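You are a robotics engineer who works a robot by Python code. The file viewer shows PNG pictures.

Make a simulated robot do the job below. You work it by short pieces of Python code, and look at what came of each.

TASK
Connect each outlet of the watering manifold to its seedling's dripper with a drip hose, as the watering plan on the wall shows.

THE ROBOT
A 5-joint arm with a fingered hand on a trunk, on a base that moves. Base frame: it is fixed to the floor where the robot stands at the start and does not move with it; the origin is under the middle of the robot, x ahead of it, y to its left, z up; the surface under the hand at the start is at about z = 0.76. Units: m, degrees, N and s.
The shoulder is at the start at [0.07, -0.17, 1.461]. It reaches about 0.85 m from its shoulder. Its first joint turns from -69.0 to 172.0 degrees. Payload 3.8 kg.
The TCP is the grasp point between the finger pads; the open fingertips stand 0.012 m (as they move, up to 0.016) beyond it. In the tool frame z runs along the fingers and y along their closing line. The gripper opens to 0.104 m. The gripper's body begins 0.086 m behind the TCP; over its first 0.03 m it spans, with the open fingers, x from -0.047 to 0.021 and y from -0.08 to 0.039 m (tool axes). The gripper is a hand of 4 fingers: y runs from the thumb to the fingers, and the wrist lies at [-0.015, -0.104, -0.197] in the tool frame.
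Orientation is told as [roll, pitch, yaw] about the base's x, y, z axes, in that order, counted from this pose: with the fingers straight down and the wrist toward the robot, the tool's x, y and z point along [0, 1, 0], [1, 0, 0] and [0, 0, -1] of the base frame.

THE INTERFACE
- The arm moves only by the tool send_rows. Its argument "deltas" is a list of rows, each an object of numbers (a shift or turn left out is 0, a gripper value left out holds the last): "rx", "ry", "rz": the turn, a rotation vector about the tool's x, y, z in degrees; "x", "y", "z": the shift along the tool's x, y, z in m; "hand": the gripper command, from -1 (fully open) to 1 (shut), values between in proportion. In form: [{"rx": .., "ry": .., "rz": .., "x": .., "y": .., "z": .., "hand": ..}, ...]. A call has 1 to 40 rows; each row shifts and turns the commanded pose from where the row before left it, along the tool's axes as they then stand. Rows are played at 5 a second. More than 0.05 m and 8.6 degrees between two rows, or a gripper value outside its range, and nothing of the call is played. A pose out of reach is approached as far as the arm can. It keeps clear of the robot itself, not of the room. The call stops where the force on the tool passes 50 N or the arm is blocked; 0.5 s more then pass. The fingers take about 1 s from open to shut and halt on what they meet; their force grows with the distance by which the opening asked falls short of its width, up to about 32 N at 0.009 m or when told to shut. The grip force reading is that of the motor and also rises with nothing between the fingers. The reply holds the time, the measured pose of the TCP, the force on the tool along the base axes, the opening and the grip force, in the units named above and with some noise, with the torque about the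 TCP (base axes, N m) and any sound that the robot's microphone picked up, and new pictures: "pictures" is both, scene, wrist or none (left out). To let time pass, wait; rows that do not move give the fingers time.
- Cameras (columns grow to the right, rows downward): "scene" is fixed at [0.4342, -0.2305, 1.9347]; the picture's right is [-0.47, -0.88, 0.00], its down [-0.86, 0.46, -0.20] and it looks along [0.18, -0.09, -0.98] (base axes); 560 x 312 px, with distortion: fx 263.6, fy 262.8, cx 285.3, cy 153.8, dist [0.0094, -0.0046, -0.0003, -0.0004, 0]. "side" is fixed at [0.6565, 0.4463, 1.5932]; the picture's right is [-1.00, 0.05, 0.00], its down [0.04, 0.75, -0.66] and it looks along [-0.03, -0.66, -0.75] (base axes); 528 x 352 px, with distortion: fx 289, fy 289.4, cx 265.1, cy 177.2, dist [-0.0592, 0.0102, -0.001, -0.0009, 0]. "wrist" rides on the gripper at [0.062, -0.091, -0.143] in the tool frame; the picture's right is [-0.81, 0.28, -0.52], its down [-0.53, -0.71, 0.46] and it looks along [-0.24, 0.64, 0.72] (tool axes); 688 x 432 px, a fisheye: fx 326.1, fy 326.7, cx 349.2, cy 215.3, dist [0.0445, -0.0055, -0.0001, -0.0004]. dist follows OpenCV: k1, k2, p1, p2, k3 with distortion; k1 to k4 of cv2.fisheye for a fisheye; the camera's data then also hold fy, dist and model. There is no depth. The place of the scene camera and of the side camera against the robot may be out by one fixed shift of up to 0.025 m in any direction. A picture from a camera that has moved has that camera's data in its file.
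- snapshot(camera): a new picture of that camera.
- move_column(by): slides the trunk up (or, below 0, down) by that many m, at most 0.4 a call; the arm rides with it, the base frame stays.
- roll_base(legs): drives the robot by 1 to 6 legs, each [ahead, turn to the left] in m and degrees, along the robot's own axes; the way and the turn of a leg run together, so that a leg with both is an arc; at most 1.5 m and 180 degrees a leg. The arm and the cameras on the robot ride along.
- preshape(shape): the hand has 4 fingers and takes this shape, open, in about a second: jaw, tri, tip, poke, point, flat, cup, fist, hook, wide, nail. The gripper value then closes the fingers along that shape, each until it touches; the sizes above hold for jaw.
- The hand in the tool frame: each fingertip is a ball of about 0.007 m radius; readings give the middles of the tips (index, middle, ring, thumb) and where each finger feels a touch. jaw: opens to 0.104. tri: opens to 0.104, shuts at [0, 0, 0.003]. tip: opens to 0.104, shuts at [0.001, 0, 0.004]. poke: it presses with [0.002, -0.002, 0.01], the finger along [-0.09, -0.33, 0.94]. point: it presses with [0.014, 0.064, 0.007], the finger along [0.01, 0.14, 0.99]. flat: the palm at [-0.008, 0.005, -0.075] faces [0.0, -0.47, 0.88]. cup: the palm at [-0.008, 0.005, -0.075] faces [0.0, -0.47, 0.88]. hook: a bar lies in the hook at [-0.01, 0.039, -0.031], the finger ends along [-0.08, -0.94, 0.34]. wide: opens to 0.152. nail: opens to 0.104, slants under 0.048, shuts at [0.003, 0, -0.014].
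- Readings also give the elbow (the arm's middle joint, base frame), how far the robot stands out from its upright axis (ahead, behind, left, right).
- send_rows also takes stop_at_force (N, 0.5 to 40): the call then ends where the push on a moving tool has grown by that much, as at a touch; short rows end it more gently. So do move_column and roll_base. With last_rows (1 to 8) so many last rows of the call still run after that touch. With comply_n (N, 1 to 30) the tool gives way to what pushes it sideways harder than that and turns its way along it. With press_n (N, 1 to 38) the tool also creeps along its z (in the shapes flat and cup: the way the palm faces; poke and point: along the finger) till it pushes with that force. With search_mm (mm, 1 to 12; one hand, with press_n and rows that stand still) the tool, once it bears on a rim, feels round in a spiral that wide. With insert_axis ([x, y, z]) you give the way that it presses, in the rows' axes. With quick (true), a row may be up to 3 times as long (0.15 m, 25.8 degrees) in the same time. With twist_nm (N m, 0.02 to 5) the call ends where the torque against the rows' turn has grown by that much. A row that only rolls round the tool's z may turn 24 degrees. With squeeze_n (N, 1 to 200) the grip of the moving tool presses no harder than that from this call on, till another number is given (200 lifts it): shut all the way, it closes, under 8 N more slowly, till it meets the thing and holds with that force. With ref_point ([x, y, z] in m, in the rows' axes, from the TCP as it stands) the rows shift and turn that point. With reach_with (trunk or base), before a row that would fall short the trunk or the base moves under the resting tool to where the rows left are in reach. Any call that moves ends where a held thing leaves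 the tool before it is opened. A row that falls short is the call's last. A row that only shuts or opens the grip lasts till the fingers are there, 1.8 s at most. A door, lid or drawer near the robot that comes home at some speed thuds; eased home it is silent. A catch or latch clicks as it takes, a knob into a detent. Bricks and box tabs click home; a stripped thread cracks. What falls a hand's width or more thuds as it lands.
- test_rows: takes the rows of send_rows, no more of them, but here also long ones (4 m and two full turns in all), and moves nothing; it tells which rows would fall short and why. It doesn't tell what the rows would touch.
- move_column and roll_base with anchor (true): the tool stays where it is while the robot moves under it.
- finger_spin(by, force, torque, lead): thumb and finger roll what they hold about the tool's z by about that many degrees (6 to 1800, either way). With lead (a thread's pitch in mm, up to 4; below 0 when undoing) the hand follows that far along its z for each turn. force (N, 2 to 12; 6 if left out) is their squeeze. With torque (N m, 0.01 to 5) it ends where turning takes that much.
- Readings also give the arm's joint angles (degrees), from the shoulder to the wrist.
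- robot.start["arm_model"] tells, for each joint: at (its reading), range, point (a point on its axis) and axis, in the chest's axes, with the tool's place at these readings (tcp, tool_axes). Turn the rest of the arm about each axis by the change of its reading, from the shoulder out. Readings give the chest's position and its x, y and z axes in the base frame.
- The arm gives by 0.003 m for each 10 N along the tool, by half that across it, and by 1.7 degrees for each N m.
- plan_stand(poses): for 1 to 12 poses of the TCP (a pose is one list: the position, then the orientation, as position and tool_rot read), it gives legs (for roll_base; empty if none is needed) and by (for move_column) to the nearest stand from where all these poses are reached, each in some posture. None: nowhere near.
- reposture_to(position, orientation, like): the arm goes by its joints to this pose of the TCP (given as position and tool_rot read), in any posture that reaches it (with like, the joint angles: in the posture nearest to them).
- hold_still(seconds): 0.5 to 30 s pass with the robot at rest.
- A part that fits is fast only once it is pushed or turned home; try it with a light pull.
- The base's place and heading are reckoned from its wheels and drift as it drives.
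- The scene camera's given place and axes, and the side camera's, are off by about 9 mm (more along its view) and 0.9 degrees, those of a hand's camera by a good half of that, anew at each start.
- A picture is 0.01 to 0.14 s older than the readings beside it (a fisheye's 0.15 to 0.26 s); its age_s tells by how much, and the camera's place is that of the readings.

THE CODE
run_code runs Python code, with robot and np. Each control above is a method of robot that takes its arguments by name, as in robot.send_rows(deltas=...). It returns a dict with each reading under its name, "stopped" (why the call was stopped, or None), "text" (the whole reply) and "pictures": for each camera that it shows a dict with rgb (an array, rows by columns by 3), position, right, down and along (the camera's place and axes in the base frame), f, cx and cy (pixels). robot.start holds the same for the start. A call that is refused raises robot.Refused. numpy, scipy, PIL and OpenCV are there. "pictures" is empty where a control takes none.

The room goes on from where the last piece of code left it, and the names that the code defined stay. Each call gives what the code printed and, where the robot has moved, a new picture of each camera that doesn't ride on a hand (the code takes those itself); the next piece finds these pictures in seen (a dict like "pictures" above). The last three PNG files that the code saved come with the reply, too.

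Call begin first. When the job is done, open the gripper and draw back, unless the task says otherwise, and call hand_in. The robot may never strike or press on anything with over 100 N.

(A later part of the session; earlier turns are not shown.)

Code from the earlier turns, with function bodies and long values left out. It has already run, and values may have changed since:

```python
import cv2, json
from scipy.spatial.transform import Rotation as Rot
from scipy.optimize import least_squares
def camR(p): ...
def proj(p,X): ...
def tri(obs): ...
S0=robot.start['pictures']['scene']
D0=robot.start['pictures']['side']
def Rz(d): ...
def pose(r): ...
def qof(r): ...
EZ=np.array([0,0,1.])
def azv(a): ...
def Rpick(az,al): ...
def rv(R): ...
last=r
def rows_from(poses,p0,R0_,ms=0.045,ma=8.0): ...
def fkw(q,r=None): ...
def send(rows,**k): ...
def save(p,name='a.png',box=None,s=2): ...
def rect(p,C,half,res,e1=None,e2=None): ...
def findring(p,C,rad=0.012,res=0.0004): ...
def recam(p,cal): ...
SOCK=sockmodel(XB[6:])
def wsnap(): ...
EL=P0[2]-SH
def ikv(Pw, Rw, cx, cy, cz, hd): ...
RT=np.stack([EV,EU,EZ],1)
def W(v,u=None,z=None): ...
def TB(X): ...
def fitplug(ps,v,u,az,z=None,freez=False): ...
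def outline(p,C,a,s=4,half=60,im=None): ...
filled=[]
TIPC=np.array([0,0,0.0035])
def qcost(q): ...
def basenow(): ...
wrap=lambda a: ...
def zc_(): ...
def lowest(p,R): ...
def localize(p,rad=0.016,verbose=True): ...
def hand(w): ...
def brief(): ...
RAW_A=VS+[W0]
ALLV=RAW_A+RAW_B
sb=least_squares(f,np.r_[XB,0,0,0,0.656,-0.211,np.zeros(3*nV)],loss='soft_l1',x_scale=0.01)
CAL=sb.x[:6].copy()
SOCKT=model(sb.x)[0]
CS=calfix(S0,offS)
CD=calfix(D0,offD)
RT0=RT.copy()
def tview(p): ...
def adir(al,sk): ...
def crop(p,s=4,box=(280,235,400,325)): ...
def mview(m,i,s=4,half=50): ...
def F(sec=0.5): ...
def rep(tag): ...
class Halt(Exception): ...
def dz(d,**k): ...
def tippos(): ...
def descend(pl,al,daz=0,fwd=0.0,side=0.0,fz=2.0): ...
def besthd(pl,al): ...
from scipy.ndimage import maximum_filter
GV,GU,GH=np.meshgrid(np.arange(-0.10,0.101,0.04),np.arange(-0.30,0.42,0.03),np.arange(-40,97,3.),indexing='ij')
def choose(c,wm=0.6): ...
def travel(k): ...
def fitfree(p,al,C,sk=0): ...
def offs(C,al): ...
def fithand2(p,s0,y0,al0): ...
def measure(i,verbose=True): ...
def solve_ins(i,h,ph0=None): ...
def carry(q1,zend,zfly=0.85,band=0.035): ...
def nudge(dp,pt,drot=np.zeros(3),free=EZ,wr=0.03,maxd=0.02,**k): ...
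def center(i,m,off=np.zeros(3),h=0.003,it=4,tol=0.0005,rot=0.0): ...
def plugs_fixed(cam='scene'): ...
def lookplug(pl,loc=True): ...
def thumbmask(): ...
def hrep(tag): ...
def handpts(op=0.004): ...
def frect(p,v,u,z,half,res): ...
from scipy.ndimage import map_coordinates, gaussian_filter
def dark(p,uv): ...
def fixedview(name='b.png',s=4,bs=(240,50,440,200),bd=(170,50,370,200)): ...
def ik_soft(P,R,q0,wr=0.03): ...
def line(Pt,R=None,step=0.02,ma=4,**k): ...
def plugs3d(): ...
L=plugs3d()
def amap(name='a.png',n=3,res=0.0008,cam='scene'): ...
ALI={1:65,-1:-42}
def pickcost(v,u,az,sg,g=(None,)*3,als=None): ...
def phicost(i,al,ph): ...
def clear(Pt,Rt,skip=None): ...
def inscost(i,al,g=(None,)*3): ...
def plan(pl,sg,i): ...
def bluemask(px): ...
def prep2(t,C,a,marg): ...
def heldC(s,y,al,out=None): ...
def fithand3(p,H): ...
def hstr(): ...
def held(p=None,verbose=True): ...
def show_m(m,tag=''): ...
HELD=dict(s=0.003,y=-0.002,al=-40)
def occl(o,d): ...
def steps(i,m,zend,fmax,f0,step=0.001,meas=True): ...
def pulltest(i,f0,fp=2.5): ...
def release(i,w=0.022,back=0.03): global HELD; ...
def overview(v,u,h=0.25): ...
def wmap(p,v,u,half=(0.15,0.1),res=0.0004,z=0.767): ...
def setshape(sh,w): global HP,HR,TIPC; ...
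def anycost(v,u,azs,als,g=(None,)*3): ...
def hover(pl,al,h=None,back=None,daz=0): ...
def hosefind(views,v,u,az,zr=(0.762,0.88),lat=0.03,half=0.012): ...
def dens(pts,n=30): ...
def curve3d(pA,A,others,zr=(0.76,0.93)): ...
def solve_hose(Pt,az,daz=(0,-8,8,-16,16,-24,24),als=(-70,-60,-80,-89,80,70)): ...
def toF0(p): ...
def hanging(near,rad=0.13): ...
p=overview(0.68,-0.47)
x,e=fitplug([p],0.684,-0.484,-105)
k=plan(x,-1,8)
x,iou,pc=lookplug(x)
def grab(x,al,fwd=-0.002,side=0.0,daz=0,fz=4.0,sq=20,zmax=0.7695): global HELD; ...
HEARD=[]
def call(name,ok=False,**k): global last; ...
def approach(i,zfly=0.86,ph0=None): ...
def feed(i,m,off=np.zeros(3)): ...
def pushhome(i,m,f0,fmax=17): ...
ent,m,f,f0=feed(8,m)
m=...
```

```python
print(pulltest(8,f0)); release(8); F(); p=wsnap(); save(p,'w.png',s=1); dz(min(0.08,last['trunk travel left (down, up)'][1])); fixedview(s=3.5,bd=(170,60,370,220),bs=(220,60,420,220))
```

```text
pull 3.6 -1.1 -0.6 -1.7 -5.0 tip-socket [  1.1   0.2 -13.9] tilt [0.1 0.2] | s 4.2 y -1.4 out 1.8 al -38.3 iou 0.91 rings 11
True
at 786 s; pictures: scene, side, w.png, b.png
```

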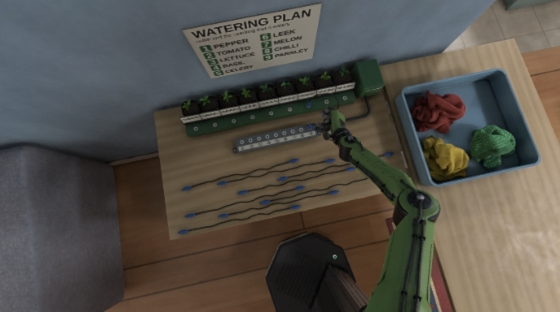

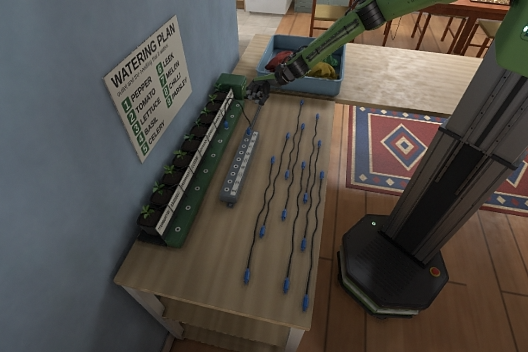

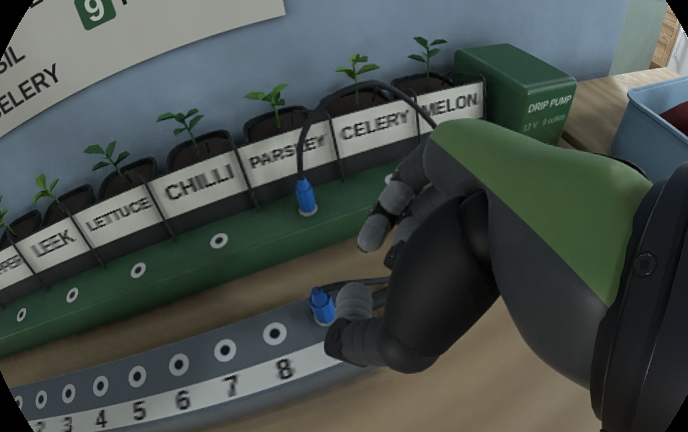

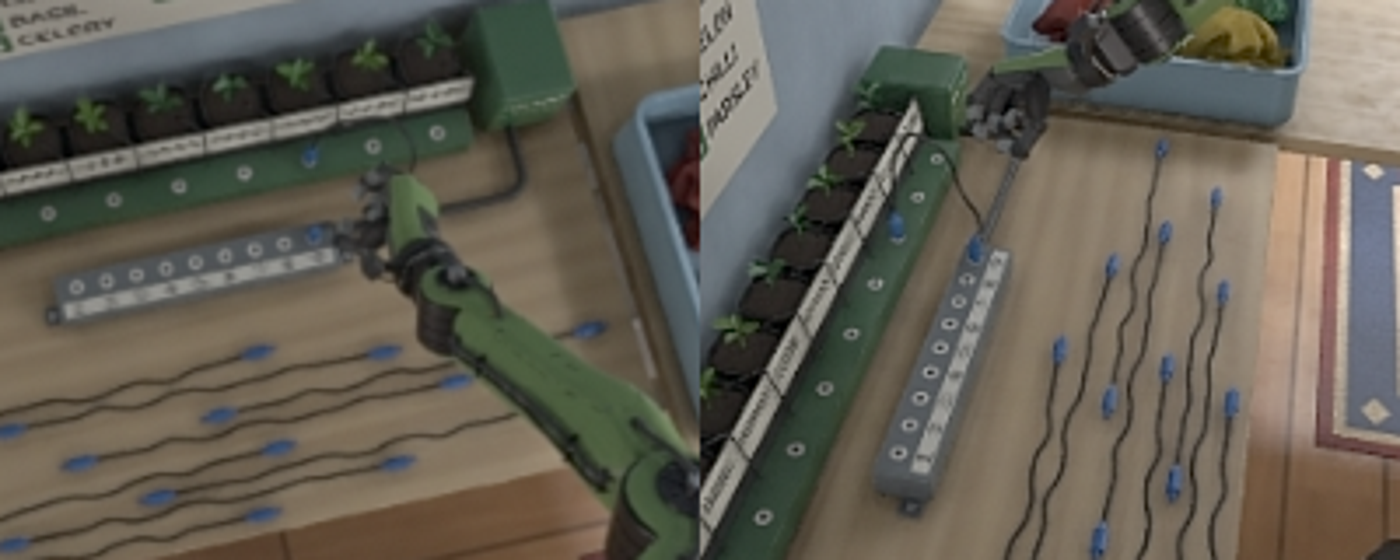

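```python
def reachcost(Pt):
    c,s=np.cos(np.radians(GH)),np.sin(np.radians(GH)); sv=GV+0.07*c+0.169*s; su=GU+0.07*s-0.169*c
    d=np.hypot(Pt[0]-sv,Pt[1]-su); ang=wrap(np.degrees(np.arctan2(Pt[1]-su,Pt[0]-sv))-GH)
    return (np.maximum(0,d-0.70)/0.04)**2+(np.maximum(0,-80-ang)/8)**2+(np.maximum(0,ang-5)/8)**2
def plan2(pl,sg,i,far=None):
    cp=pickcost(*pl[:3],sg)[0]; ci=inscost(i,ALI[sg]); cf=0 if far is None else reachcost(far)
    print('clear',[(int(ph),round(phicost(i,ALI[sg],ph)[3]*1e3)) for ph in range(-50,51,10)],'min',cp.min().round(2),ci.min().round(2),'same',(cp+ci+cf).min().round(2),'two',(cp+(ci+cf).min(2,keepdims=True)).min().round(2))
    if (cp+ci+cf).min()<0.9:
        k=choose(cp+ci+cf); return k,GH[k]
    c2=ci+cf; c2=0.5*c2+0.5*np.minimum(maximum_filter(c2,size=(1,1,3),mode='nearest'),c2+3)
    M=c2[:,:,None,:]+0.01*np.abs(GH[0,0][:,None]-GH[0,0][None,:]); k=choose(cp+M.min(3)); h2=GH[0,0,M[k].argmin()]; print('second heading',h2); return k,h2
pl=(0.637,0.297,98); k,HD2=plan2(pl,1,7,(0.68,-0.58)); travel(k)
s=hover(pl,63); x,iou,pc=lookplug(pl); save(pc,'w.png',s=0.8); assert iou>0.8
grab(x,63,fwd=-0.002)
```

```text
clear [(-50, 11), (-40, 11), (-30, 11), (-20, 11), (-10, 10), (0, 10), (10, 8), (20, 3), (30, -3), (40, -10), (50, -14)] min 0.03 0.03 same 1.22 two 0.08
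stand 0.02 -0.15 62 cost 0.37 0.39
second heading 41.0
base [ 0.0201 -0.1561 62.2998]
plug [ 0.6394  0.2985 97.0306] iou 0.96 rings 1
al 63.0 err (array([-0. ,  0.3,  0.3]), array([-0.1, -0. , -0.1])) tip z 0.7693 F [ 1.1 -1.4  5.8] touch [None, None, None, [-0.0024, -0.0205, -0.0071]]
tips [0.003, 0.01, -0.0146] [0.003, -0.0131, -0.0147] touch [[0.0031, 0.0048, -0.0139], None, None, [0.0037, -0.0075, -0.0155]]
held s 0.5 y -1.9 out 1.0 al 62.0 iou 0.93
at 826 s; pictures: scene, side, w.png, a.png
```

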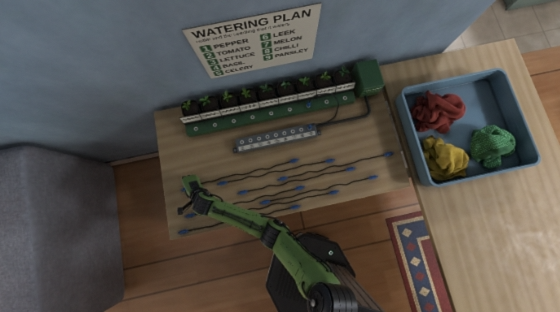

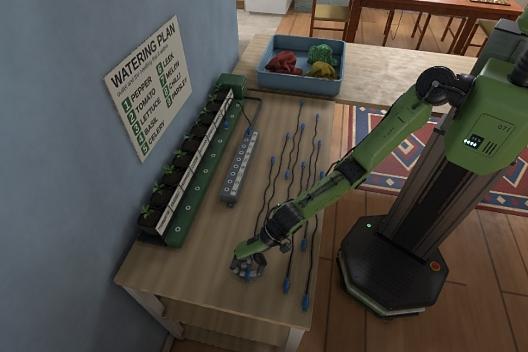

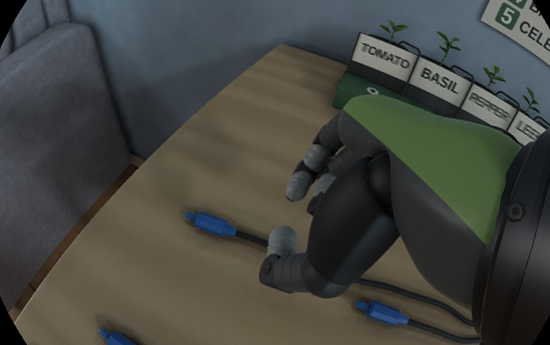

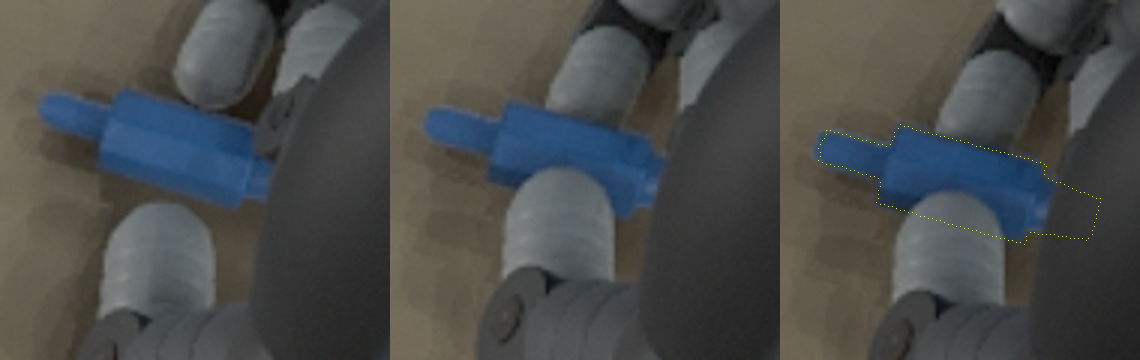

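```python
def up(d): dz(min(d,last['trunk travel left (down, up)'][1]-0.002))
def Rhang(az,el,al):
    """plug pointing at azimuth az, el degrees below the horizontal"""
    R=Rpick(az,al); return Rot.from_rotvec(np.cross(EZ,azv(az))*np.radians(el)).as_matrix()@R
up(0.22); line([0.66,0.10,1.13],Rhang(80,10,62)); line([0.67,-0.08,1.26],Rhang(65,15,62)); line([0.68,-0.22,1.30],Rhang(55,15,62)); held()
call('roll_base',legs=[[0,float(HD2-basenow()[2])]],stop_at_force=15); print(tippos())
line([0.67,-0.575,1.30]); F(2.5); held(); L=plugs3d(); print(L[(L[:,2]>0.78)&(L[:,1]<-0.4)]); fixedview(s=3,bd=(170,0,370,160),bs=(270,60,470,220))
```

```text
at [0.66  0.102 1.129] q [  20.9   38.4  109.1 -104.4   74.9] ang err 9
Traceback (most recent call last):
  File "code84", line 6, in <module>
    up(0.22); line([0.66,0.10,1.13],Rhang(80,10,62)); line([0.67,-0.08,1.26],Rhang(65,15,62)); line([0.68,-0.22,1.30],Rhang(55,15,62)); held()
                                                      ~~~~^^^^^^^^^^^^^^^^^^^^^^^^^^^^^^^^^^^
  File "code51", line 12, in line
    if e>0.006: raise Halt('line out of reach')
                ^^^^^^^^^^^^^^^^^^^^^^^^^^^^^^^
Halt: line out of reach
at 833 s; pictures: scene, side
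```

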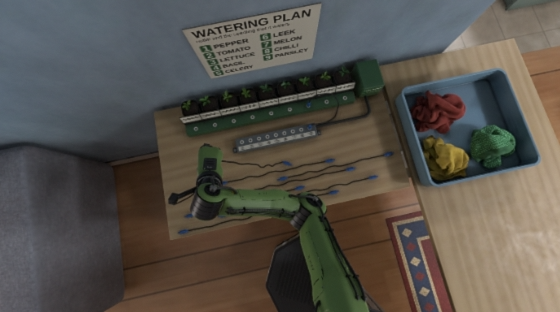

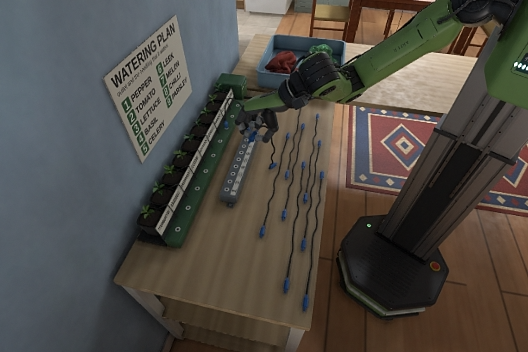

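```python
def ik_soft(P,R,q0,wr=0.01,wy=1.0):
    def f(q):
        p,Rr=fkw(q); e=rv(Rr@R.T)*[1,1,wy]
        return np.r_[(p+Rr@TIPC-P),e*wr,(q-q0)*3e-5,np.sqrt(qcost(q)+1e-9)*0.0006]
    s=least_squares(f,np.clip(q0,[-54,0,26,-104,-164],[109,84,134,104,164]),bounds=([-55,-1,25,-105,-165],[110,85,135,105,165]))
    return s.x,np.linalg.norm(s.fun[:3]),np.degrees(np.linalg.norm(rv(fkw(s.x)[1]@R.T)))
def line(Pt,R=None,step=0.02,ma=4,wy=1.0,quiet=False,**k):
    q=qof(last); p0,R0_=fkw(q); t0=p0+R0_@TIPC; t1=W(Pt)+(t0-W(tippos())); R=R0_ if R is None else R; w=rv(R@R0_.T)
    n=int(max(1,np.ceil(np.linalg.norm(t1-t0)/step),np.ceil(np.degrees(np.linalg.norm(w))/ma))); poses=[]
    for t in np.linspace(0,1,n+1)[1:]:
        qp=q; q,e,a=ik_soft(t0+(t1-t0)*t,Rot.from_rotvec(w*t).as_matrix()@R0_,q,wy=wy)
        if e>0.006: raise Halt('line out of reach')
        m=int(np.ceil(np.abs(q-qp).max()/4)); poses+=[fkw(qp+(q-qp)*s_) for s_ in np.linspace(0,1,max(m,1)+1)[1:]]
    r=send(rows_from(poses,p0,R0_),**k)
    if not quiet: print('at',tippos().round(3),'q',qof(last).round(),'ang err %.0f'%a)
    return r
line([0.68,-0.08,1.26],Rhang(55,0,62),wy=0.4); line([0.68,-0.22,1.30],Rhang(45,0,62),wy=0.4); held()
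call('roll_base',legs=[[0,float(HD2-basenow()[2])]],stop_at_force=15); print(tippos())
line([0.67,-0.575,1.30],wy=0.4); F(2.5); held(); L=plugs3d(); print(L[(L[:,2]>0.78)&(L[:,1]<-0.4)]); fixedview(s=3,bd=(170,0,370,160),bs=(270,60,470,220))
```

```text
Traceback (most recent call last):
  File "code85", line 18, in <module>
    line([0.68,-0.08,1.26],Rhang(55,0,62),wy=0.4); line([0.68,-0.22,1.30],Rhang(45,0,62),wy=0.4); held()
    ~~~~^^^^^^^^^^^^^^^^^^^^^^^^^^^^^^^^^^^^^^^^^
  File "code85", line 13, in line
    if e>0.006: raise Halt('line out of reach')
                ^^^^^^^^^^^^^^^^^^^^^^^^^^^^^^^
Halt: line out of reach
at 833 s; pictures: none, as the robot has not moved
```

```python
q=qof(last); p0,R0_=fkw(q); t0=p0+R0_@TIPC; print(q,zc_(),TB(t0),basenow())
for t in np.linspace(0,1,6):
    q,e,a=ik_soft(t0+(W([0.68,-0.08,1.26])-t0)*t,R0_,q,wy=0.4); print(q.round(1),round(e,4),round(a,1),qcost(q))
```

```text
[  20.9   38.4  109.1 -104.4   74.9] 1.3813 [0.6595 0.0994 1.1295] [ 0.0206 -0.1566 62.0256]
[  19.2   39.2  110.4 -102.    74.9] 0.0 2.6 3.3716569435113715
[  15.    45.9  116.7 -105.    80.3] 0.0 7.4 4.369237926901208
[   7.6   55.6  123.2 -105.    89. ] 0.0001 15.4 5.015021069151623
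[  -3.5   69.3  128.5 -105.   103.2] 0.0002 24.6 6.19854519377058
[ -14.1   85.   130.7 -105.    73.9] 0.0025 55.7 11.319430561722253
[ -12.4   85.   129.6 -105.     6.7] 0.0077 113.8 10.990884691655378
at 833 s; pictures: none, as the robot has not moved
```

```python
up(0.2); call('roll_base',legs=[[0,float(HD2-basenow()[2])]],stop_at_force=15); print(tippos(),qof(last))
line([0.70,-0.2,1.29],Rhang(50,10,62),wy=0.4); held()
q=qof(last); p0,R0_=fkw(q); t0=p0+R0_@TIPC
for t in np.linspace(0,1,6):
    q,e,a=ik_soft(t0+(W([0.67,-0.575,1.29])-t0)*t,Rhang(50-30*t,10+30*t,62),q,wy=0.4); print(q.round(1),round(e,4),round(a,1))
```

```text
[ 0.7089 -0.1507  1.2305] [  20.8   38.4  109.  -104.2   74.9]
at [ 0.7   -0.2    1.289] q [  12.   52.  121. -105.   91.] ang err 18
held s 1.2 y -2.1 out 1.0 al 76.5 iou 0.93
[  12.4   51.5  121.1 -105.    91.7] 0.0001 18.1
[  -3.    67.3  123.2 -105.   103.5] 0.0003 28.9
[ -22.1   85.   120.5 -105.    84.8] 0.002 57.6
[ -24.8   85.   111.4 -105.    33.5] 0.0042 97.1
[ -29.6   85.    99.7 -105.    16.8] 0.0059 110.5
[ -25.7   81.6   84.3 -105.    23. ] 0.0044 95.0
at 842 s; pictures: scene, side
```

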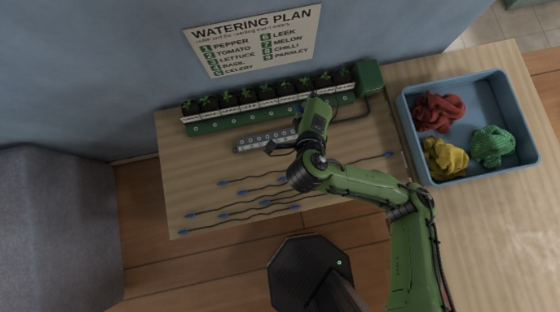

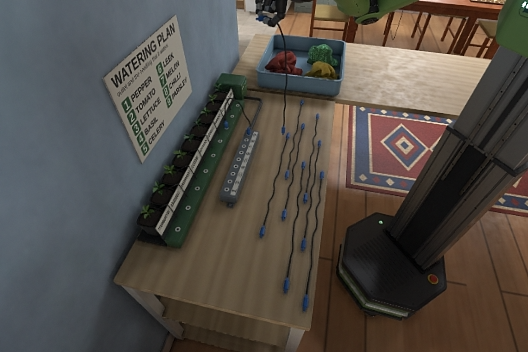

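```python
call('send_rows',deltas=[{'hand':1.0},{}],squeeze_n=28)
q=qof(last)
for P,az,el in (([0.70,-0.2,1.29],50,-20),([0.70,-0.2,1.29],50,-55),([0.70,-0.2,1.29],50,-90),([0.69,-0.4,1.29],40,-90),([0.67,-0.575,1.29],30,-90),([0.69,-0.5,1.2],40,-75),([0.72,-0.36,1.06],55,-45),([0.74,-0.28,0.95],60,-15)):
    q,e,a=ik_soft(W(P),Rhang(az,el,62),q,wy=0.25); R=fkw(q)[1]; aw=RT.T@R@adir(62,0); print(q.round(),round(e,4),round(a),'plug az %.0f el %.0f'%(np.degrees(np.arctan2(aw[1],aw[0])),np.degrees(np.arcsin(aw[2]))),'y_z %.2f'%R[2,1])
```

```text
[   6.   54.  124. -101.  127.] 0.0 22 plug az 29 el 20 y_z 0.05
[-11.  68. 126. -82. 164.] 0.0001 25 plug az 25 el 38 y_z -0.13
[ -7.  63. 126. -86. 165.] 0.0002 54 plug az 16 el 39 y_z -0.22
[ -30.   85.  112. -105.  165.] 0.0261 85 plug az 17 el 22 y_z 0.47
[ -44.   85.   85. -105.  165.] 0.0381 105 plug az 3 el 17 y_z 0.78
[ -24.   71.   95. -105.  165.] 0.0006 85 plug az -7 el 21 y_z 0.39
[-25.  60.  90. -49. 165.] 0.0001 39 plug az 19 el 21 y_z -0.20
[ -3.  39.  60. -21. 113.] 0.0 11 plug az 48 el 14 y_z -0.05
at 843 s; pictures: scene, side
```

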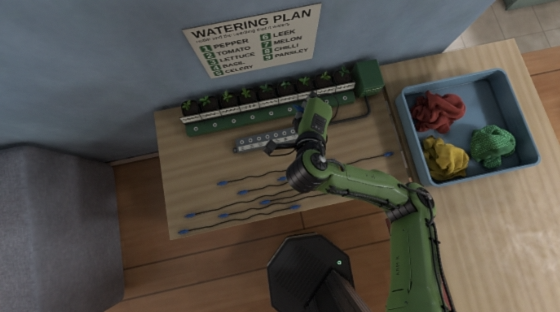

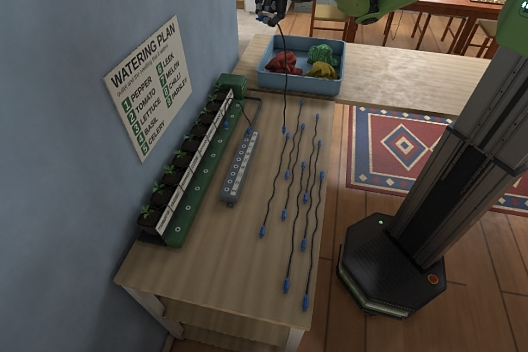

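```python
line([0.72,-0.2,1.29],Rhang(35,-40,62),wy=0.25); held()
hs=np.arange(0,50,2.); b=basenow(); print(dict(zip(hs,inscost(7,66,(hs*0+b[0],hs*0+b[1],hs)).round(1))))
call('roll_base',legs=[[0,float(16-basenow()[2])]],stop_at_force=15); print(tippos(),qof(last))
line([0.675,-0.57,1.29],wy=0.25); F(2.5); held(); L=plugs3d(); print(L[(L[:,2]>0.78)&(L[:,1]<-0.4)]); fixedview(s=3,bd=(170,0,370,160),bs=(270,60,470,220))
```

```text
at [ 0.721 -0.201  1.289] q [ -7.  66. 122. -79. 154.] ang err 5
held s 1.0 y -2.0 out 1.0 al 66.5 iou 0.92
{np.float64(0.0): np.float64(inf), np.float64(2.0): np.float64(inf), np.float64(4.0): np.float64(inf), np.float64(6.0): np.float64(inf), np.float64(8.0): np.float64(inf), np.float64(10.0): np.float64(inf), np.float64(12.0): np.float64(inf), np.float64(14.0): np.float64(inf), np.float64(16.0): np.float64(inf), np.float64(18.0): np.float64(0.1), np.float64(20.0): np.float64(0.1), np.float64(22.0): np.float64(0.1), np.float64(24.0): np.float64(0.1), np.float64(26.0): np.float64(0.1), np.float64(28.0): np.float64(0.1), np.float64(30.0): np.float64(0.1), np.float64(32.0): np.float64(0.0), np.float64(34.0): np.float64(0.0), np.float64(36.0): np.float64(0.0), np.float64(38.0): np.float64(0.0), np.float64(40.0): np.float64(0.0), np.float64(42.0): np.float64(0.0), np.float64(44.0): np.float64(0.0), np.float64(46.0): np.float64(0.1), np.float64(48.0): np.float64(0.4)}
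[ 0.6373 -0.4902  1.29  ] [ -7.6  66.6 121.6 -79.2 154.2]
at [ 0.675 -0.569  1.29 ] q [  1.  63. 106. -78. 149.] ang err 11
held s 2.0 y -2.2 out 1.0 al 76.3 iou 0.91
[]
at 861 s; pictures: scene, side, b.png
```

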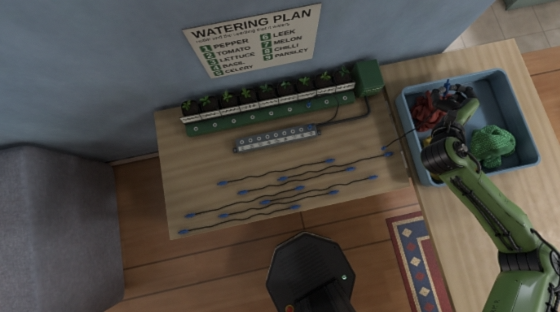

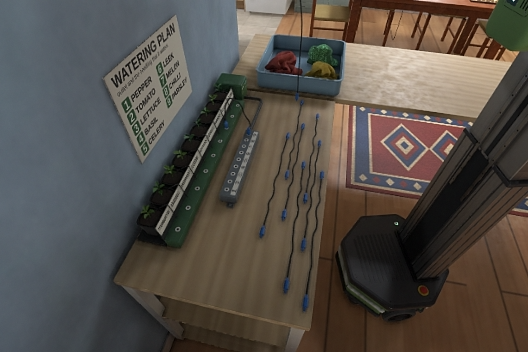

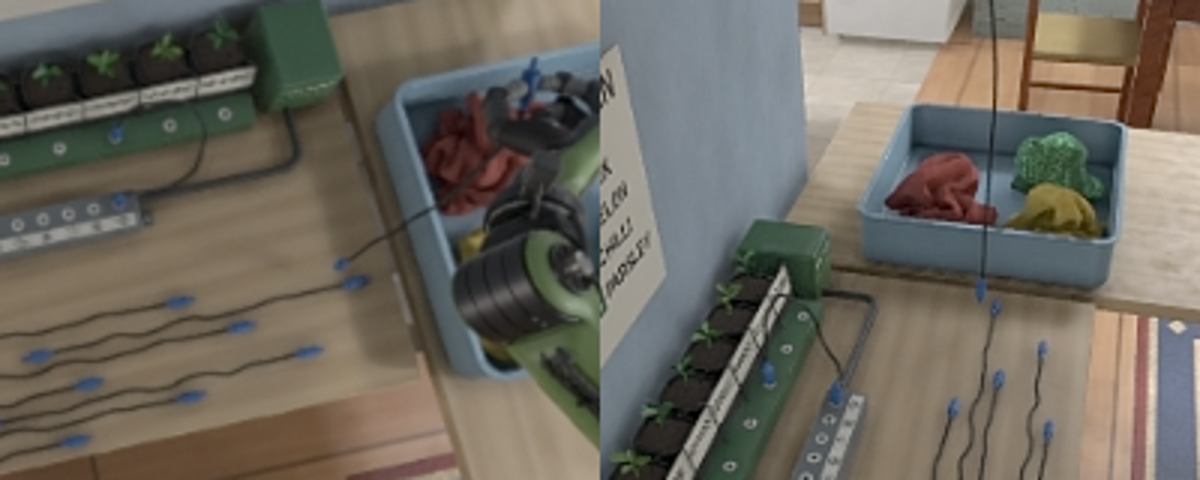

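```python
X,e=tri([(recam(S0,CS),(383.7,148)),(recam(D0,CD),(296.7,96.3))]); X=X@RT0; print(X,e,X-tippos())
def lay(N,i,ztouch,al=62):
    """nipple of the far plug touches at N=(v,u) when the fingertips are at height ztouch; lay the hose toward socket i"""
    t0=tippos(); E=SOCKT[i,:2]+[-0.035,-0.02]; D=np.linalg.norm(E-t0[:2]); d=(E-t0[:2])/D
    dz(ztouch-t0[2]); H=ztouch-0.765
    for fx,fh,az,el in ((0.10,0.97,35,-40),(0.26,0.88,40,-40),(0.50,0.72,45,-35),(0.75,0.52,50,-20),(0.95,0.32,55,10)):
        P=np.r_[t0[:2]+d*D*fx,0.765+H*fh]; dd=(P[2]-tippos()[2])*0.7
        if fx>0.2 and zc_()+dd>1.15:
            line(np.r_[(tippos()[:2]+P[:2])/2,tippos()[2]+(P[2]-tippos()[2]-dd)/2],wy=0.25,quiet=True); dz(dd)
        line(P,Rhang(az,el,al),wy=0.25,step=0.012,quiet=True)
    print('laid; at',tippos().round(3),qof(last).round(),zc_())
off=X-tippos(); line([0.675-off[0],-0.565-off[1],1.29],wy=0.25); F(1.5)
lay((0.675,-0.565),7,1.29-(X[2]-0.024-0.760)); held(); fixedview(s=3.5,bd=(170,60,370,220),bs=(220,60,420,220))
```

```text
[ 0.6212 -0.5671  0.8167] [array([-0. , -0.1]), array([0.1, 0. ])] [-0.0536  0.0018 -0.4737]
at [ 0.728 -0.565  1.29 ] q [ 13.  55.  95. -67. 134.] ang err 6
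laid; at [ 0.747 -0.277  0.922] [ 34.  17.  84. -81.  51.] 1.2315
held s 2.2 y -1.8 out 1.0 al 76.8 iou 0.93
at 887 s; pictures: scene, side, b.png
```

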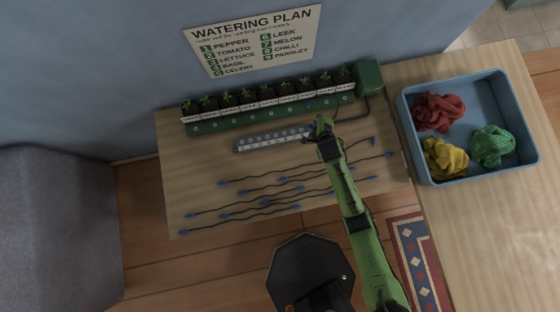

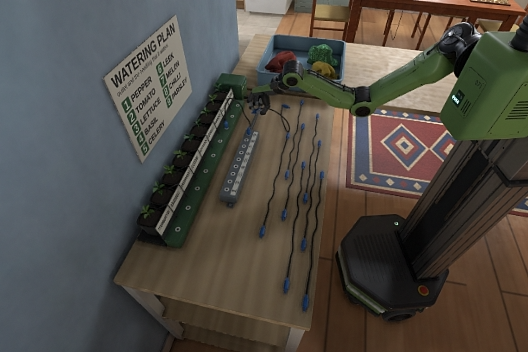

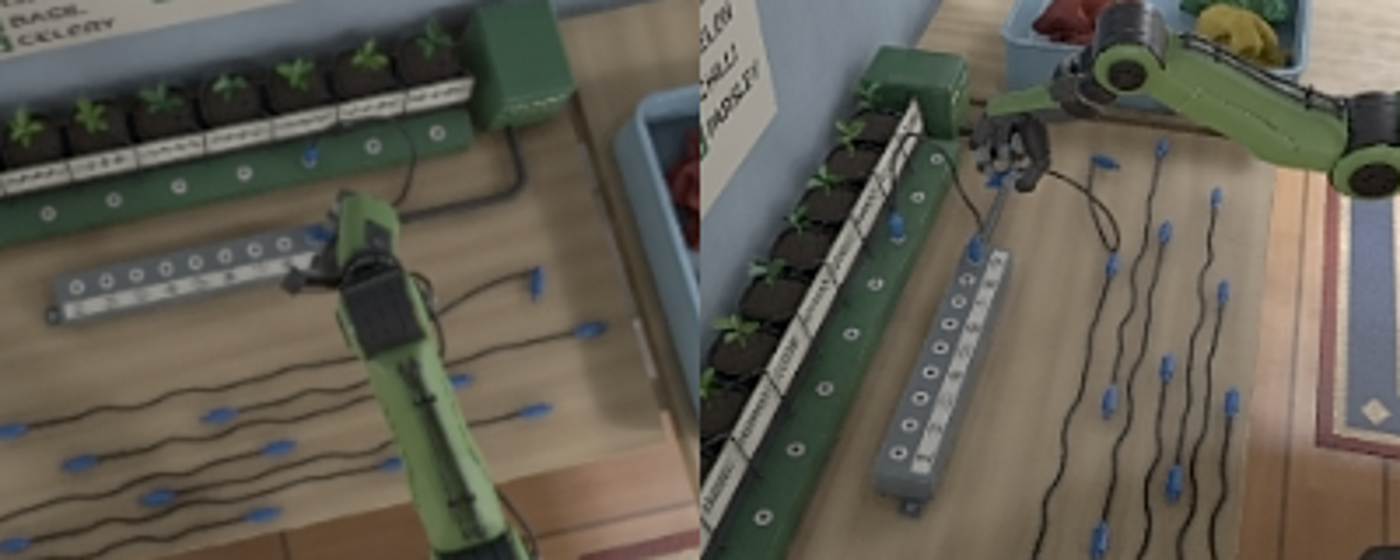

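```python
line([0.747,-0.31,0.92],wy=0.25); call('roll_base',legs=[[0,float(24-basenow()[2])]],stop_at_force=15); print(tippos(),basenow())
H0=dict(HELD); HELD.update(al=68,C=heldC(HELD['s'],HELD['y'],68)); si=solve_ins(7,0.035); HELD.update(H0)
carry(si['q'],si['z'],zfly=0.85); F(); p=wsnap(); localize(p); m=measure(7); save(m['p'],'w.png',s=1); fixedview(s=3.5,bd=(170,60,370,220),bs=(220,60,420,220))
```

```text
at [ 0.748 -0.311  0.92 ] q [ 34.  20.  84. -81.  54.] ang err 4
[ 0.762  -0.2089  0.9207] [ 0.0201 -0.154  24.1256]
ins {'c': np.float64(0.006), 'q': array([ 33.957,  24.795, 101.058, -66.23 , -54.961]), 'z': np.float64(1.004), 'ph': np.float64(3.0), 'hard': np.float64(0.011), 'soft': np.float64(0.017)}
Traceback (most recent call last):
  File "code91", line 4, in <module>
    carry(si['q'],si['z'],zfly=0.85); F(); p=wsnap(); localize(p); m=measure(7); save(m['p'],'w.png',s=1); fixedview(s=3.5,bd=(170,60,370,220),bs=(220,60,420,220))
    ~~~~~^^^^^^^^^^^^^^^^^^^^^^^^^^^
  File "code42", line 16, in carry
    column(zend,stop_at_force=4) if zend<zc_() else column(zend)
    ~~~~~~^^^^^^^^^^^^^^^^^^^^^^
  File "code16", line 8, in column
    r=call('move_column',by=d,**k)
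  File "code81", line 8, in call
    if last['stopped'] and not(ok and 'as much as was asked' in last['stopped']): raise Halt(name+': '+last['stopped'])
                                                                                  ^^^^^^^^^^^^^^^^^^^^^^^^^^^^^^^^^^^^^
Halt: move_column: the arm was blocked (forearm on something outside, right, 0.76 m up); the commanded pose is now the measured one
at 907 s; pictures: scene, side
```

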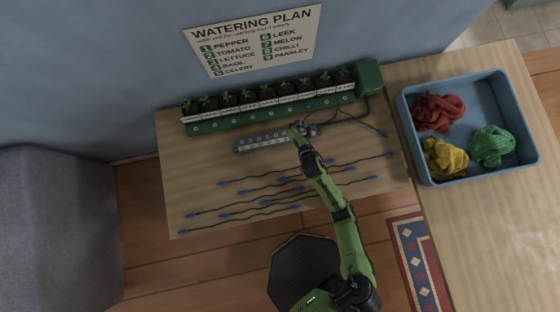

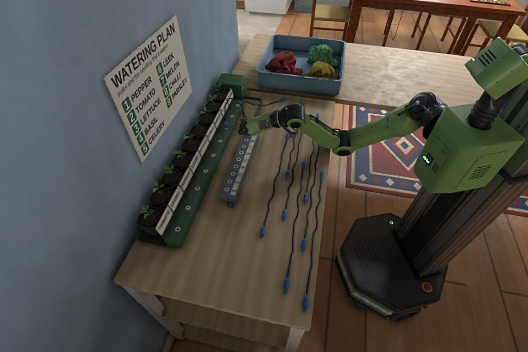

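```python
print(last['text'][:1200]); dz(0.10); brief()
def elbow_drop(q):
    q1,q2=np.radians(q[...,0]),np.radians(q[...,1]); return EL[0]*np.sin(q1)+EL[2]*np.cos(q1)*np.cos(q2)
_ikv0=ikv
def ikv(Pw,Rw,cx,cy,cz,hd):
    q,e,ok=_ikv0(Pw,Rw,cx,cy,cz,hd); return q,e,ok&(cz+elbow_drop(q)>0.915)
print(last['elbow'],zc_()+elbow_drop(qof(last))); held()
hs=np.arange(16,56,2.); b=basenow(); print({int(a):float(c) for a,c in zip(hs,inscost(7,68,(hs*0+b[0],hs*0+b[1],hs)).round(1))}); amap()
```

```text
time: 907.5
position: [0.7015, -0.4484, 0.8694]
tool_rot: [-67.9, 0.1, 39.0]
contact_force: [-0.1, -0.3, -0.6]
moment: [0.0, -0.01, 0.01]
width: 0.0074
gripper_force: 12.3
shape: nail
fingertips: [[0.0042, 0.0096, -0.0138], [-0.0092, -0.0023, -0.0589], [-0.026, -0.0035, -0.0663], [0.0051, -0.0132, -0.015]]
touch: [[0.0055, 0.0048, -0.0137], -, -, [0.0047, -0.0082, -0.0147]]
joint angles: [34.2, 24.6, 0.0, 101.0, 0.0, -66.3, -55.3]
elbow: [0.2899, -0.4217, 0.778]
the forearm leant on something, up to 13 N
trunk travel left (down, up): [-0.47, 0.47]
robot x, y, heading: [-0.0242, -0.1562, 9.2]
stands out: [0.701, 0.272, 0.309, 0.417]
chest position: [-0.0247, -0.1564, 1.0179]
chest axes: [[0.9874, 0.1581, 0.0001], [-0.1581, 0.9874, 0.0], [-0.0001, 0.0, 1.0]]
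stops so far: 9, the hardest at 54 N
stopped: the arm was blocked (forearm on something outside, right, 0.76 m up); the commanded pose is now the measured one
contact_force: [-0.8, -0.6, -0.2] | moment: [-0.01, -0.01, 0.02] | fingertips: [[0.0042, 0.0096, -0.0138], [-0.0092, -0.0023, -0.0589], [-0.026, -0.0035, -0.0663], [0.0051, -0.0132, -0.015]] | touch: [[0.0052, 0.0046, -0.0144], -, -, [0.0047, -0.0081, -0.0146]] | stops so far: 9, the hardest at 54 N
[0.2917, -0.4204, 0.8804] 0.8786961611654263
held s 2.3 y -2.1 out 1.0 al 81.4 iou 0.91
{16: inf, 18: 0.3, 20: inf, 22: inf, 24: inf, 26: inf, 28: 0.9, 30: 0.5, 32: inf, 34: inf, 36: 1.3, 38: 1.3, 40: 0.4, 42: 0.5, 44: 1.7, 46: 1.9, 48: 1.3, 50: inf, 52: 0.9, 54: 2.1}
at 909 s; pictures: scene, side, a.png
```

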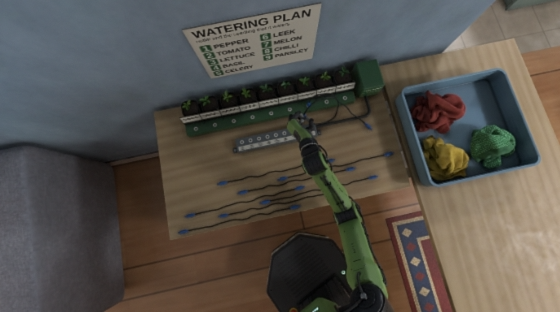

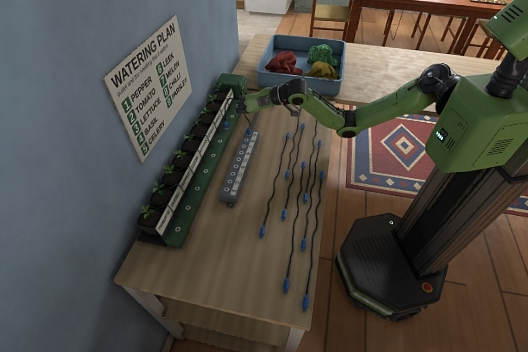

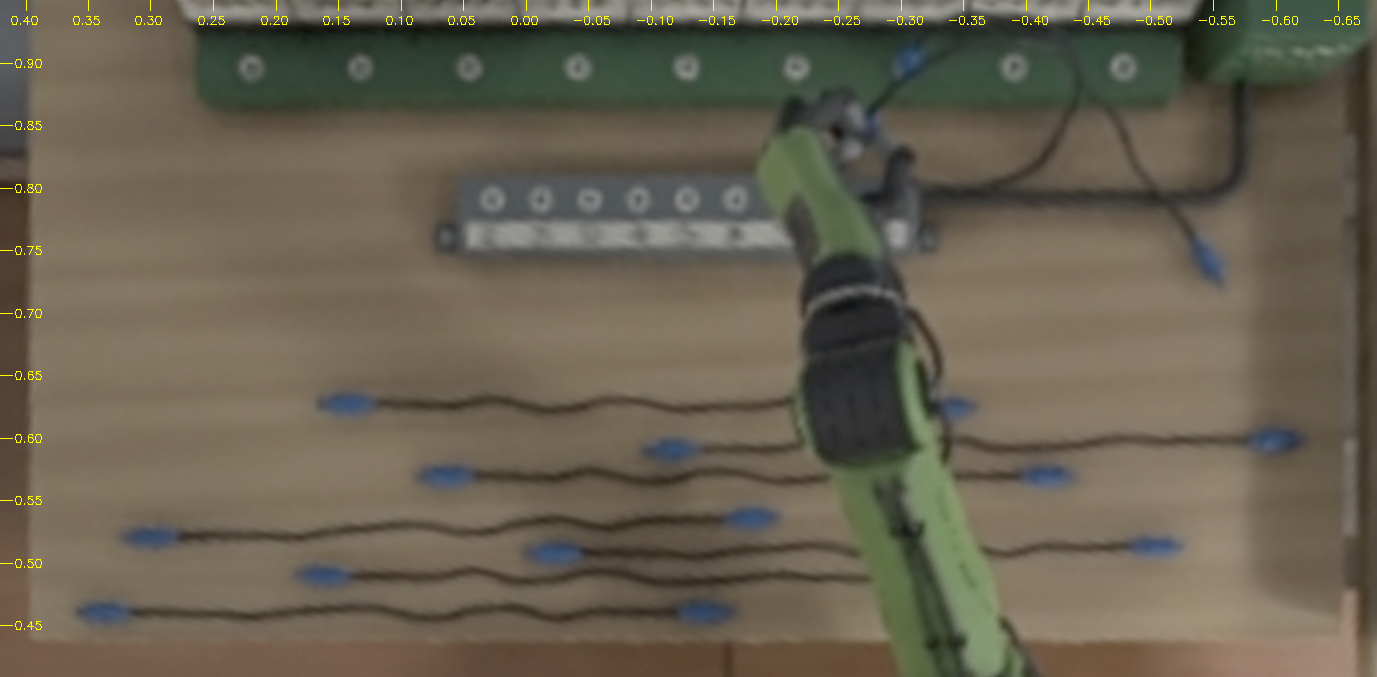

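```python
def viewT(k):
    p=recam(ALLV[k],CAL); p['position']=p['position']+sb.x[21+3*k:24+3*k]
    if k>=len(RAW_A): Rf=Rz(-15.5+sb.x[18]); o=np.r_[sb.x[16:18],0]
    else: Rf=Rz(-15.5); o=np.zeros(3)
    p['position']=Rf.T@(p['position']-o)
    for n in ('right','down','along'): p[n]=Rf.T@p[n]
    return p
VT=[viewT(k) for k in range(len(ALLV))]
def lrect(p,u,v0,tilt,half=(0.036,0.016),res=0.0005,z=0.836,T=True):
    e1=np.array([0,-1.,0]); e2=-np.array([np.sin(tilt),0,np.cos(tilt)]); C=np.array([v0,u,z])
    if not T: C,e1,e2=W(C),RT@e1,RT@e2
    return rect(p,C,half,res,e1,e2)
def ncc(a,b):
    a=a[...,1].astype(float);b=b[...,1].astype(float); a=gaussian_filter(a,1.5);b=gaussian_filter(b,1.5);a-=a.mean();b-=b.mean(); return (a*b).sum()/np.sqrt((a*a).sum()*(b*b).sum()+1e-9)
pairs=[(14,0,1),(14,0,11),(14,1,11),(15,1,11),(15,1,2),(13,0,3),(12,0,3),(12,0,6),(11,0,3),(11,4,6),(10,4,6),(16,1,2)]
from scipy.optimize import minimize
cost=lambda x:-np.mean([ncc(lrect(VT[a],SOCKT[i,1],x[0],x[1])[0],lrect(VT[b],SOCKT[i,1],x[0],x[1])[0]) for i,a,b in pairs])
g=min(((cost((v,t)),v,t) for v in np.arange(0.912,0.935,0.003) for t in (0,0.2,0.4))); r_=minimize(lambda y:cost((g[1]+y[0]/1e3,g[2]+y[1]/30)),[0,0],method='Nelder-Mead',options=dict(initial_simplex=[[0,0],[1,0],[0,1]],xatol=0.05,fatol=1e-4)); LV,LT=g[1]+r_.x[0]/1e3,g[2]+r_.x[1]/30; print(g,LV,LT,r_.fun)
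rows=[np.hstack([lrect(VT[k],SOCKT[i,1],LV,LT,(0.042,0.022))[0] for i in range(9,18)]) for k in (0,1,3,4,6,11)]; save(np.vstack(rows),s=1)
```

```text
(np.float64(-0.8829205855679979), np.float64(0.921), 0.2) 0.9210462875366211 0.23095919291178385 -0.883247860352331
at 909 s; pictures: a.png
```

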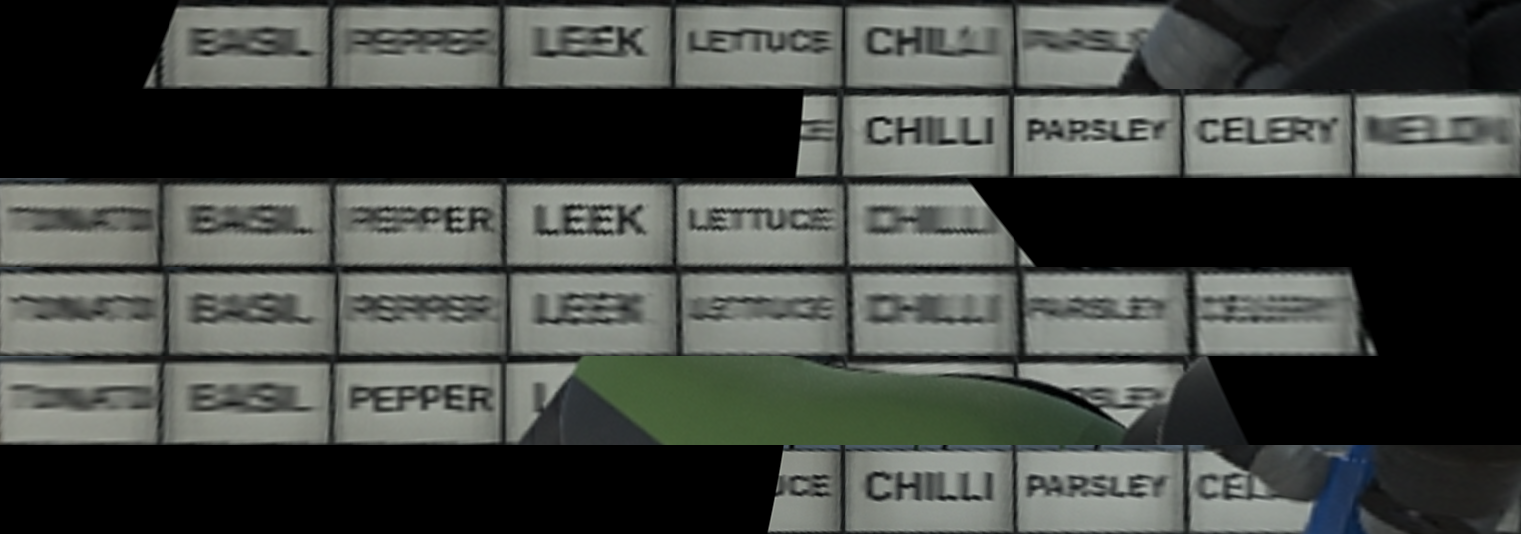

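```python
LM=[]
for i,k in zip(range(9,18),(6,0,6,3,0,1,1,1,1)):
    for du in (0.018,-0.018):
        im,_=lrect(VT[k],SOCKT[i,1]+du,LV,LT,(0.018,0.0135),z=0.836); LM.append(dict(i=i,u=SOCKT[i,1]+du,T=gaussian_filter(im[...,1].astype(np.float32),1.3)))
def findlabel(p,L,rad=0.005):
    C=W(LV,L['u'],0.836); uv=proj(p,C)
    if not(12<uv[0]<676 and 12<uv[1]<420) or np.linalg.norm(C-p['position'])>0.42: return None,0
    im,X=lrect(p,L['u'],LV,LT,(0.018+rad,0.0135+rad),T=False); m=cv2.matchTemplate(gaussian_filter(im[...,1].astype(np.float32),1.3),L['T'],cv2.TM_CCOEFF_NORMED); j,i=np.unravel_index(m.argmax(),m.shape)
    if not(0<i<m.shape[1]-1 and 0<j<m.shape[0]-1): return None,0
    di=.5*(m[j,i-1]-m[j,i+1])/(m[j,i-1]-2*m[j,i]+m[j,i+1]); dj=.5*(m[j-1,i]-m[j+1,i])/(m[j-1,i]-2*m[j,i]+m[j+1,i]); ny,nx=L['T'].shape
    P=X[j+ny//2,i+nx//2]+di*(X[0,1]-X[0,0])+dj*(X[1,0]-X[0,0]); return proj(p,P),m[j,i]
def pnp(p,rad=0.007,verbose=False):
    obs=[]
    for i in range(18):
        d=SOCK[i]-p['position']; n=np.linalg.norm(d)
        if i in filled or n>0.5 or -d[2]/n<0.13: continue
        uv,sc=findring(p,SOCK[i],rad)
        if sc>0.8: obs.append((i,SOCK[i],uv,0.15))
    for L in LM:
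        uv,sc=findlabel(p,L)
        if sc>0.85: obs.append(('L%d'%L['i'],W(LV,L['u'],0.836),uv,0.35))
    if not obs: return p,[]
    R=camR(p); X=np.array([o[1] for o in obs]); UV=np.array([o[2] for o in obs]); sg=np.array([o[3] for o in obs])[:,None]
    def mk(x): return recam(p,np.r_[R.T@x[:3]/1e3,R.T@np.radians(x[3:])])
    s=least_squares(lambda x:np.r_[((proj(mk(x),X)-UV)/sg).ravel(),x[:3]/[2,2,0.9],x[3:]/[.1,.1,.2]],np.zeros(6),loss='soft_l1')
    if verbose: print('pnp',[o[0] for o in obs],s.x.round(2),'res',(proj(mk(s.x),X)-UV).std().round(2))
    return mk(s.x),[o[0] for o in obs]
pnp(wsnap(),verbose=True)
def turnheld(hd,keep=None,step=9):
    """turn the base in steps while the fingertips go back to the same spot"""
    keep=tippos() if keep is None else np.array(keep)
    while abs(hd-basenow()[2])>1.0:
        d=float(np.clip(hd-basenow()[2],-step,step)); R=pose(last)[1]; b=basenow()
        half=np.r_[b[:2]+Rz(-d/2)[:2,:2]@(keep[:2]-b[:2]),keep[2]]; line(half,R,wy=0.3,quiet=True); call('roll_base',legs=[[0,d]],stop_at_force=15)
    line(keep,wy=0.3)
turnheld(41,[0.75,-0.24,0.93]); held()
H0=dict(HELD); HELD.update(al=70,C=heldC(HELD['s'],HELD['y'],70)); si=solve_ins(7,0.04); HELD.update(H0); print(si['z']+elbow_drop(si['q']))
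```

```text
pnp [4, 5, 6, 7, 12, 13, 14, 16, 17, 'L12', 'L12', 'L13', 'L13', 'L14', 'L14', 'L15', 'L16', 'L16'] [-2.07  2.85  1.21 -0.08 -0.27  0.11] res 0.14
at [ 0.751 -0.239  0.931] q [ -1.  66. 115. -69.  -5.] ang err 7
held s 2.1 y -2.3 out 1.0 al 79.1 iou 0.92
ins {'c': np.float64(0.029), 'q': array([ -4.884,  68.915, 105.981, -50.483,  -2.534]), 'z': np.float64(1.072), 'ph': np.float64(7.5), 'hard': np.float64(0.01), 'soft': np.float64(0.015)}
0.947797197682338
at 919 s; pictures: scene, side
```

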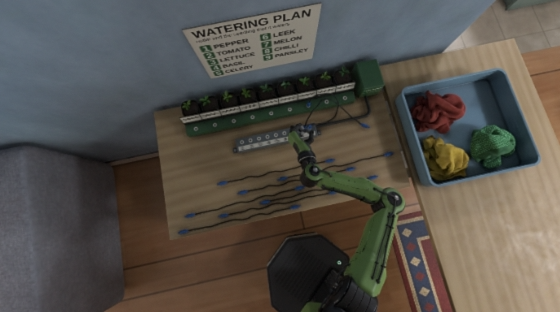

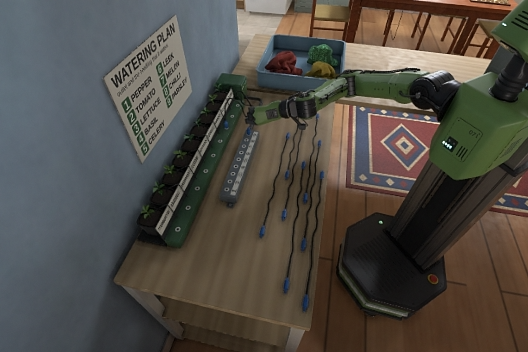

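```python
carry(si['q'],si['z'],zfly=0.835); F(); p=wsnap(); localize(p); m=measure(7); print(m['ids']); print(clear(TB(m['P'])-[0,0,m['d'][2]/1e3+0.014],RT.T@m['R'],7),lowest(m['P'],m['R'])-m['d'][2]/1e3-0.014)
save(m['p'],'w.png',s=1); fixedview(s=3.5,bd=(170,60,370,220),bs=(220,60,420,220))
```

```text
loc [4, 5, 6, 7, 14, 16] shift [-1.15  0.98 -0.01] res mm 2.3
 tip-socket [-5.   1.9 38.3] tilt [-9.1  5.4] | s 2.3 y -1.8 out 1.0 al 80.7 iou 0.92 rings 13
[4, 5, 6, 7, 'L11', 'L12', 'L12', 'L13', 'L13', 'L14', 'L15', 'L16', 'L16']
(np.float64(0.008417154654653206), np.float64(0.014839209495762774)) 0.7820877485174118
at 922 s; pictures: scene, side, w.png, b.png
```

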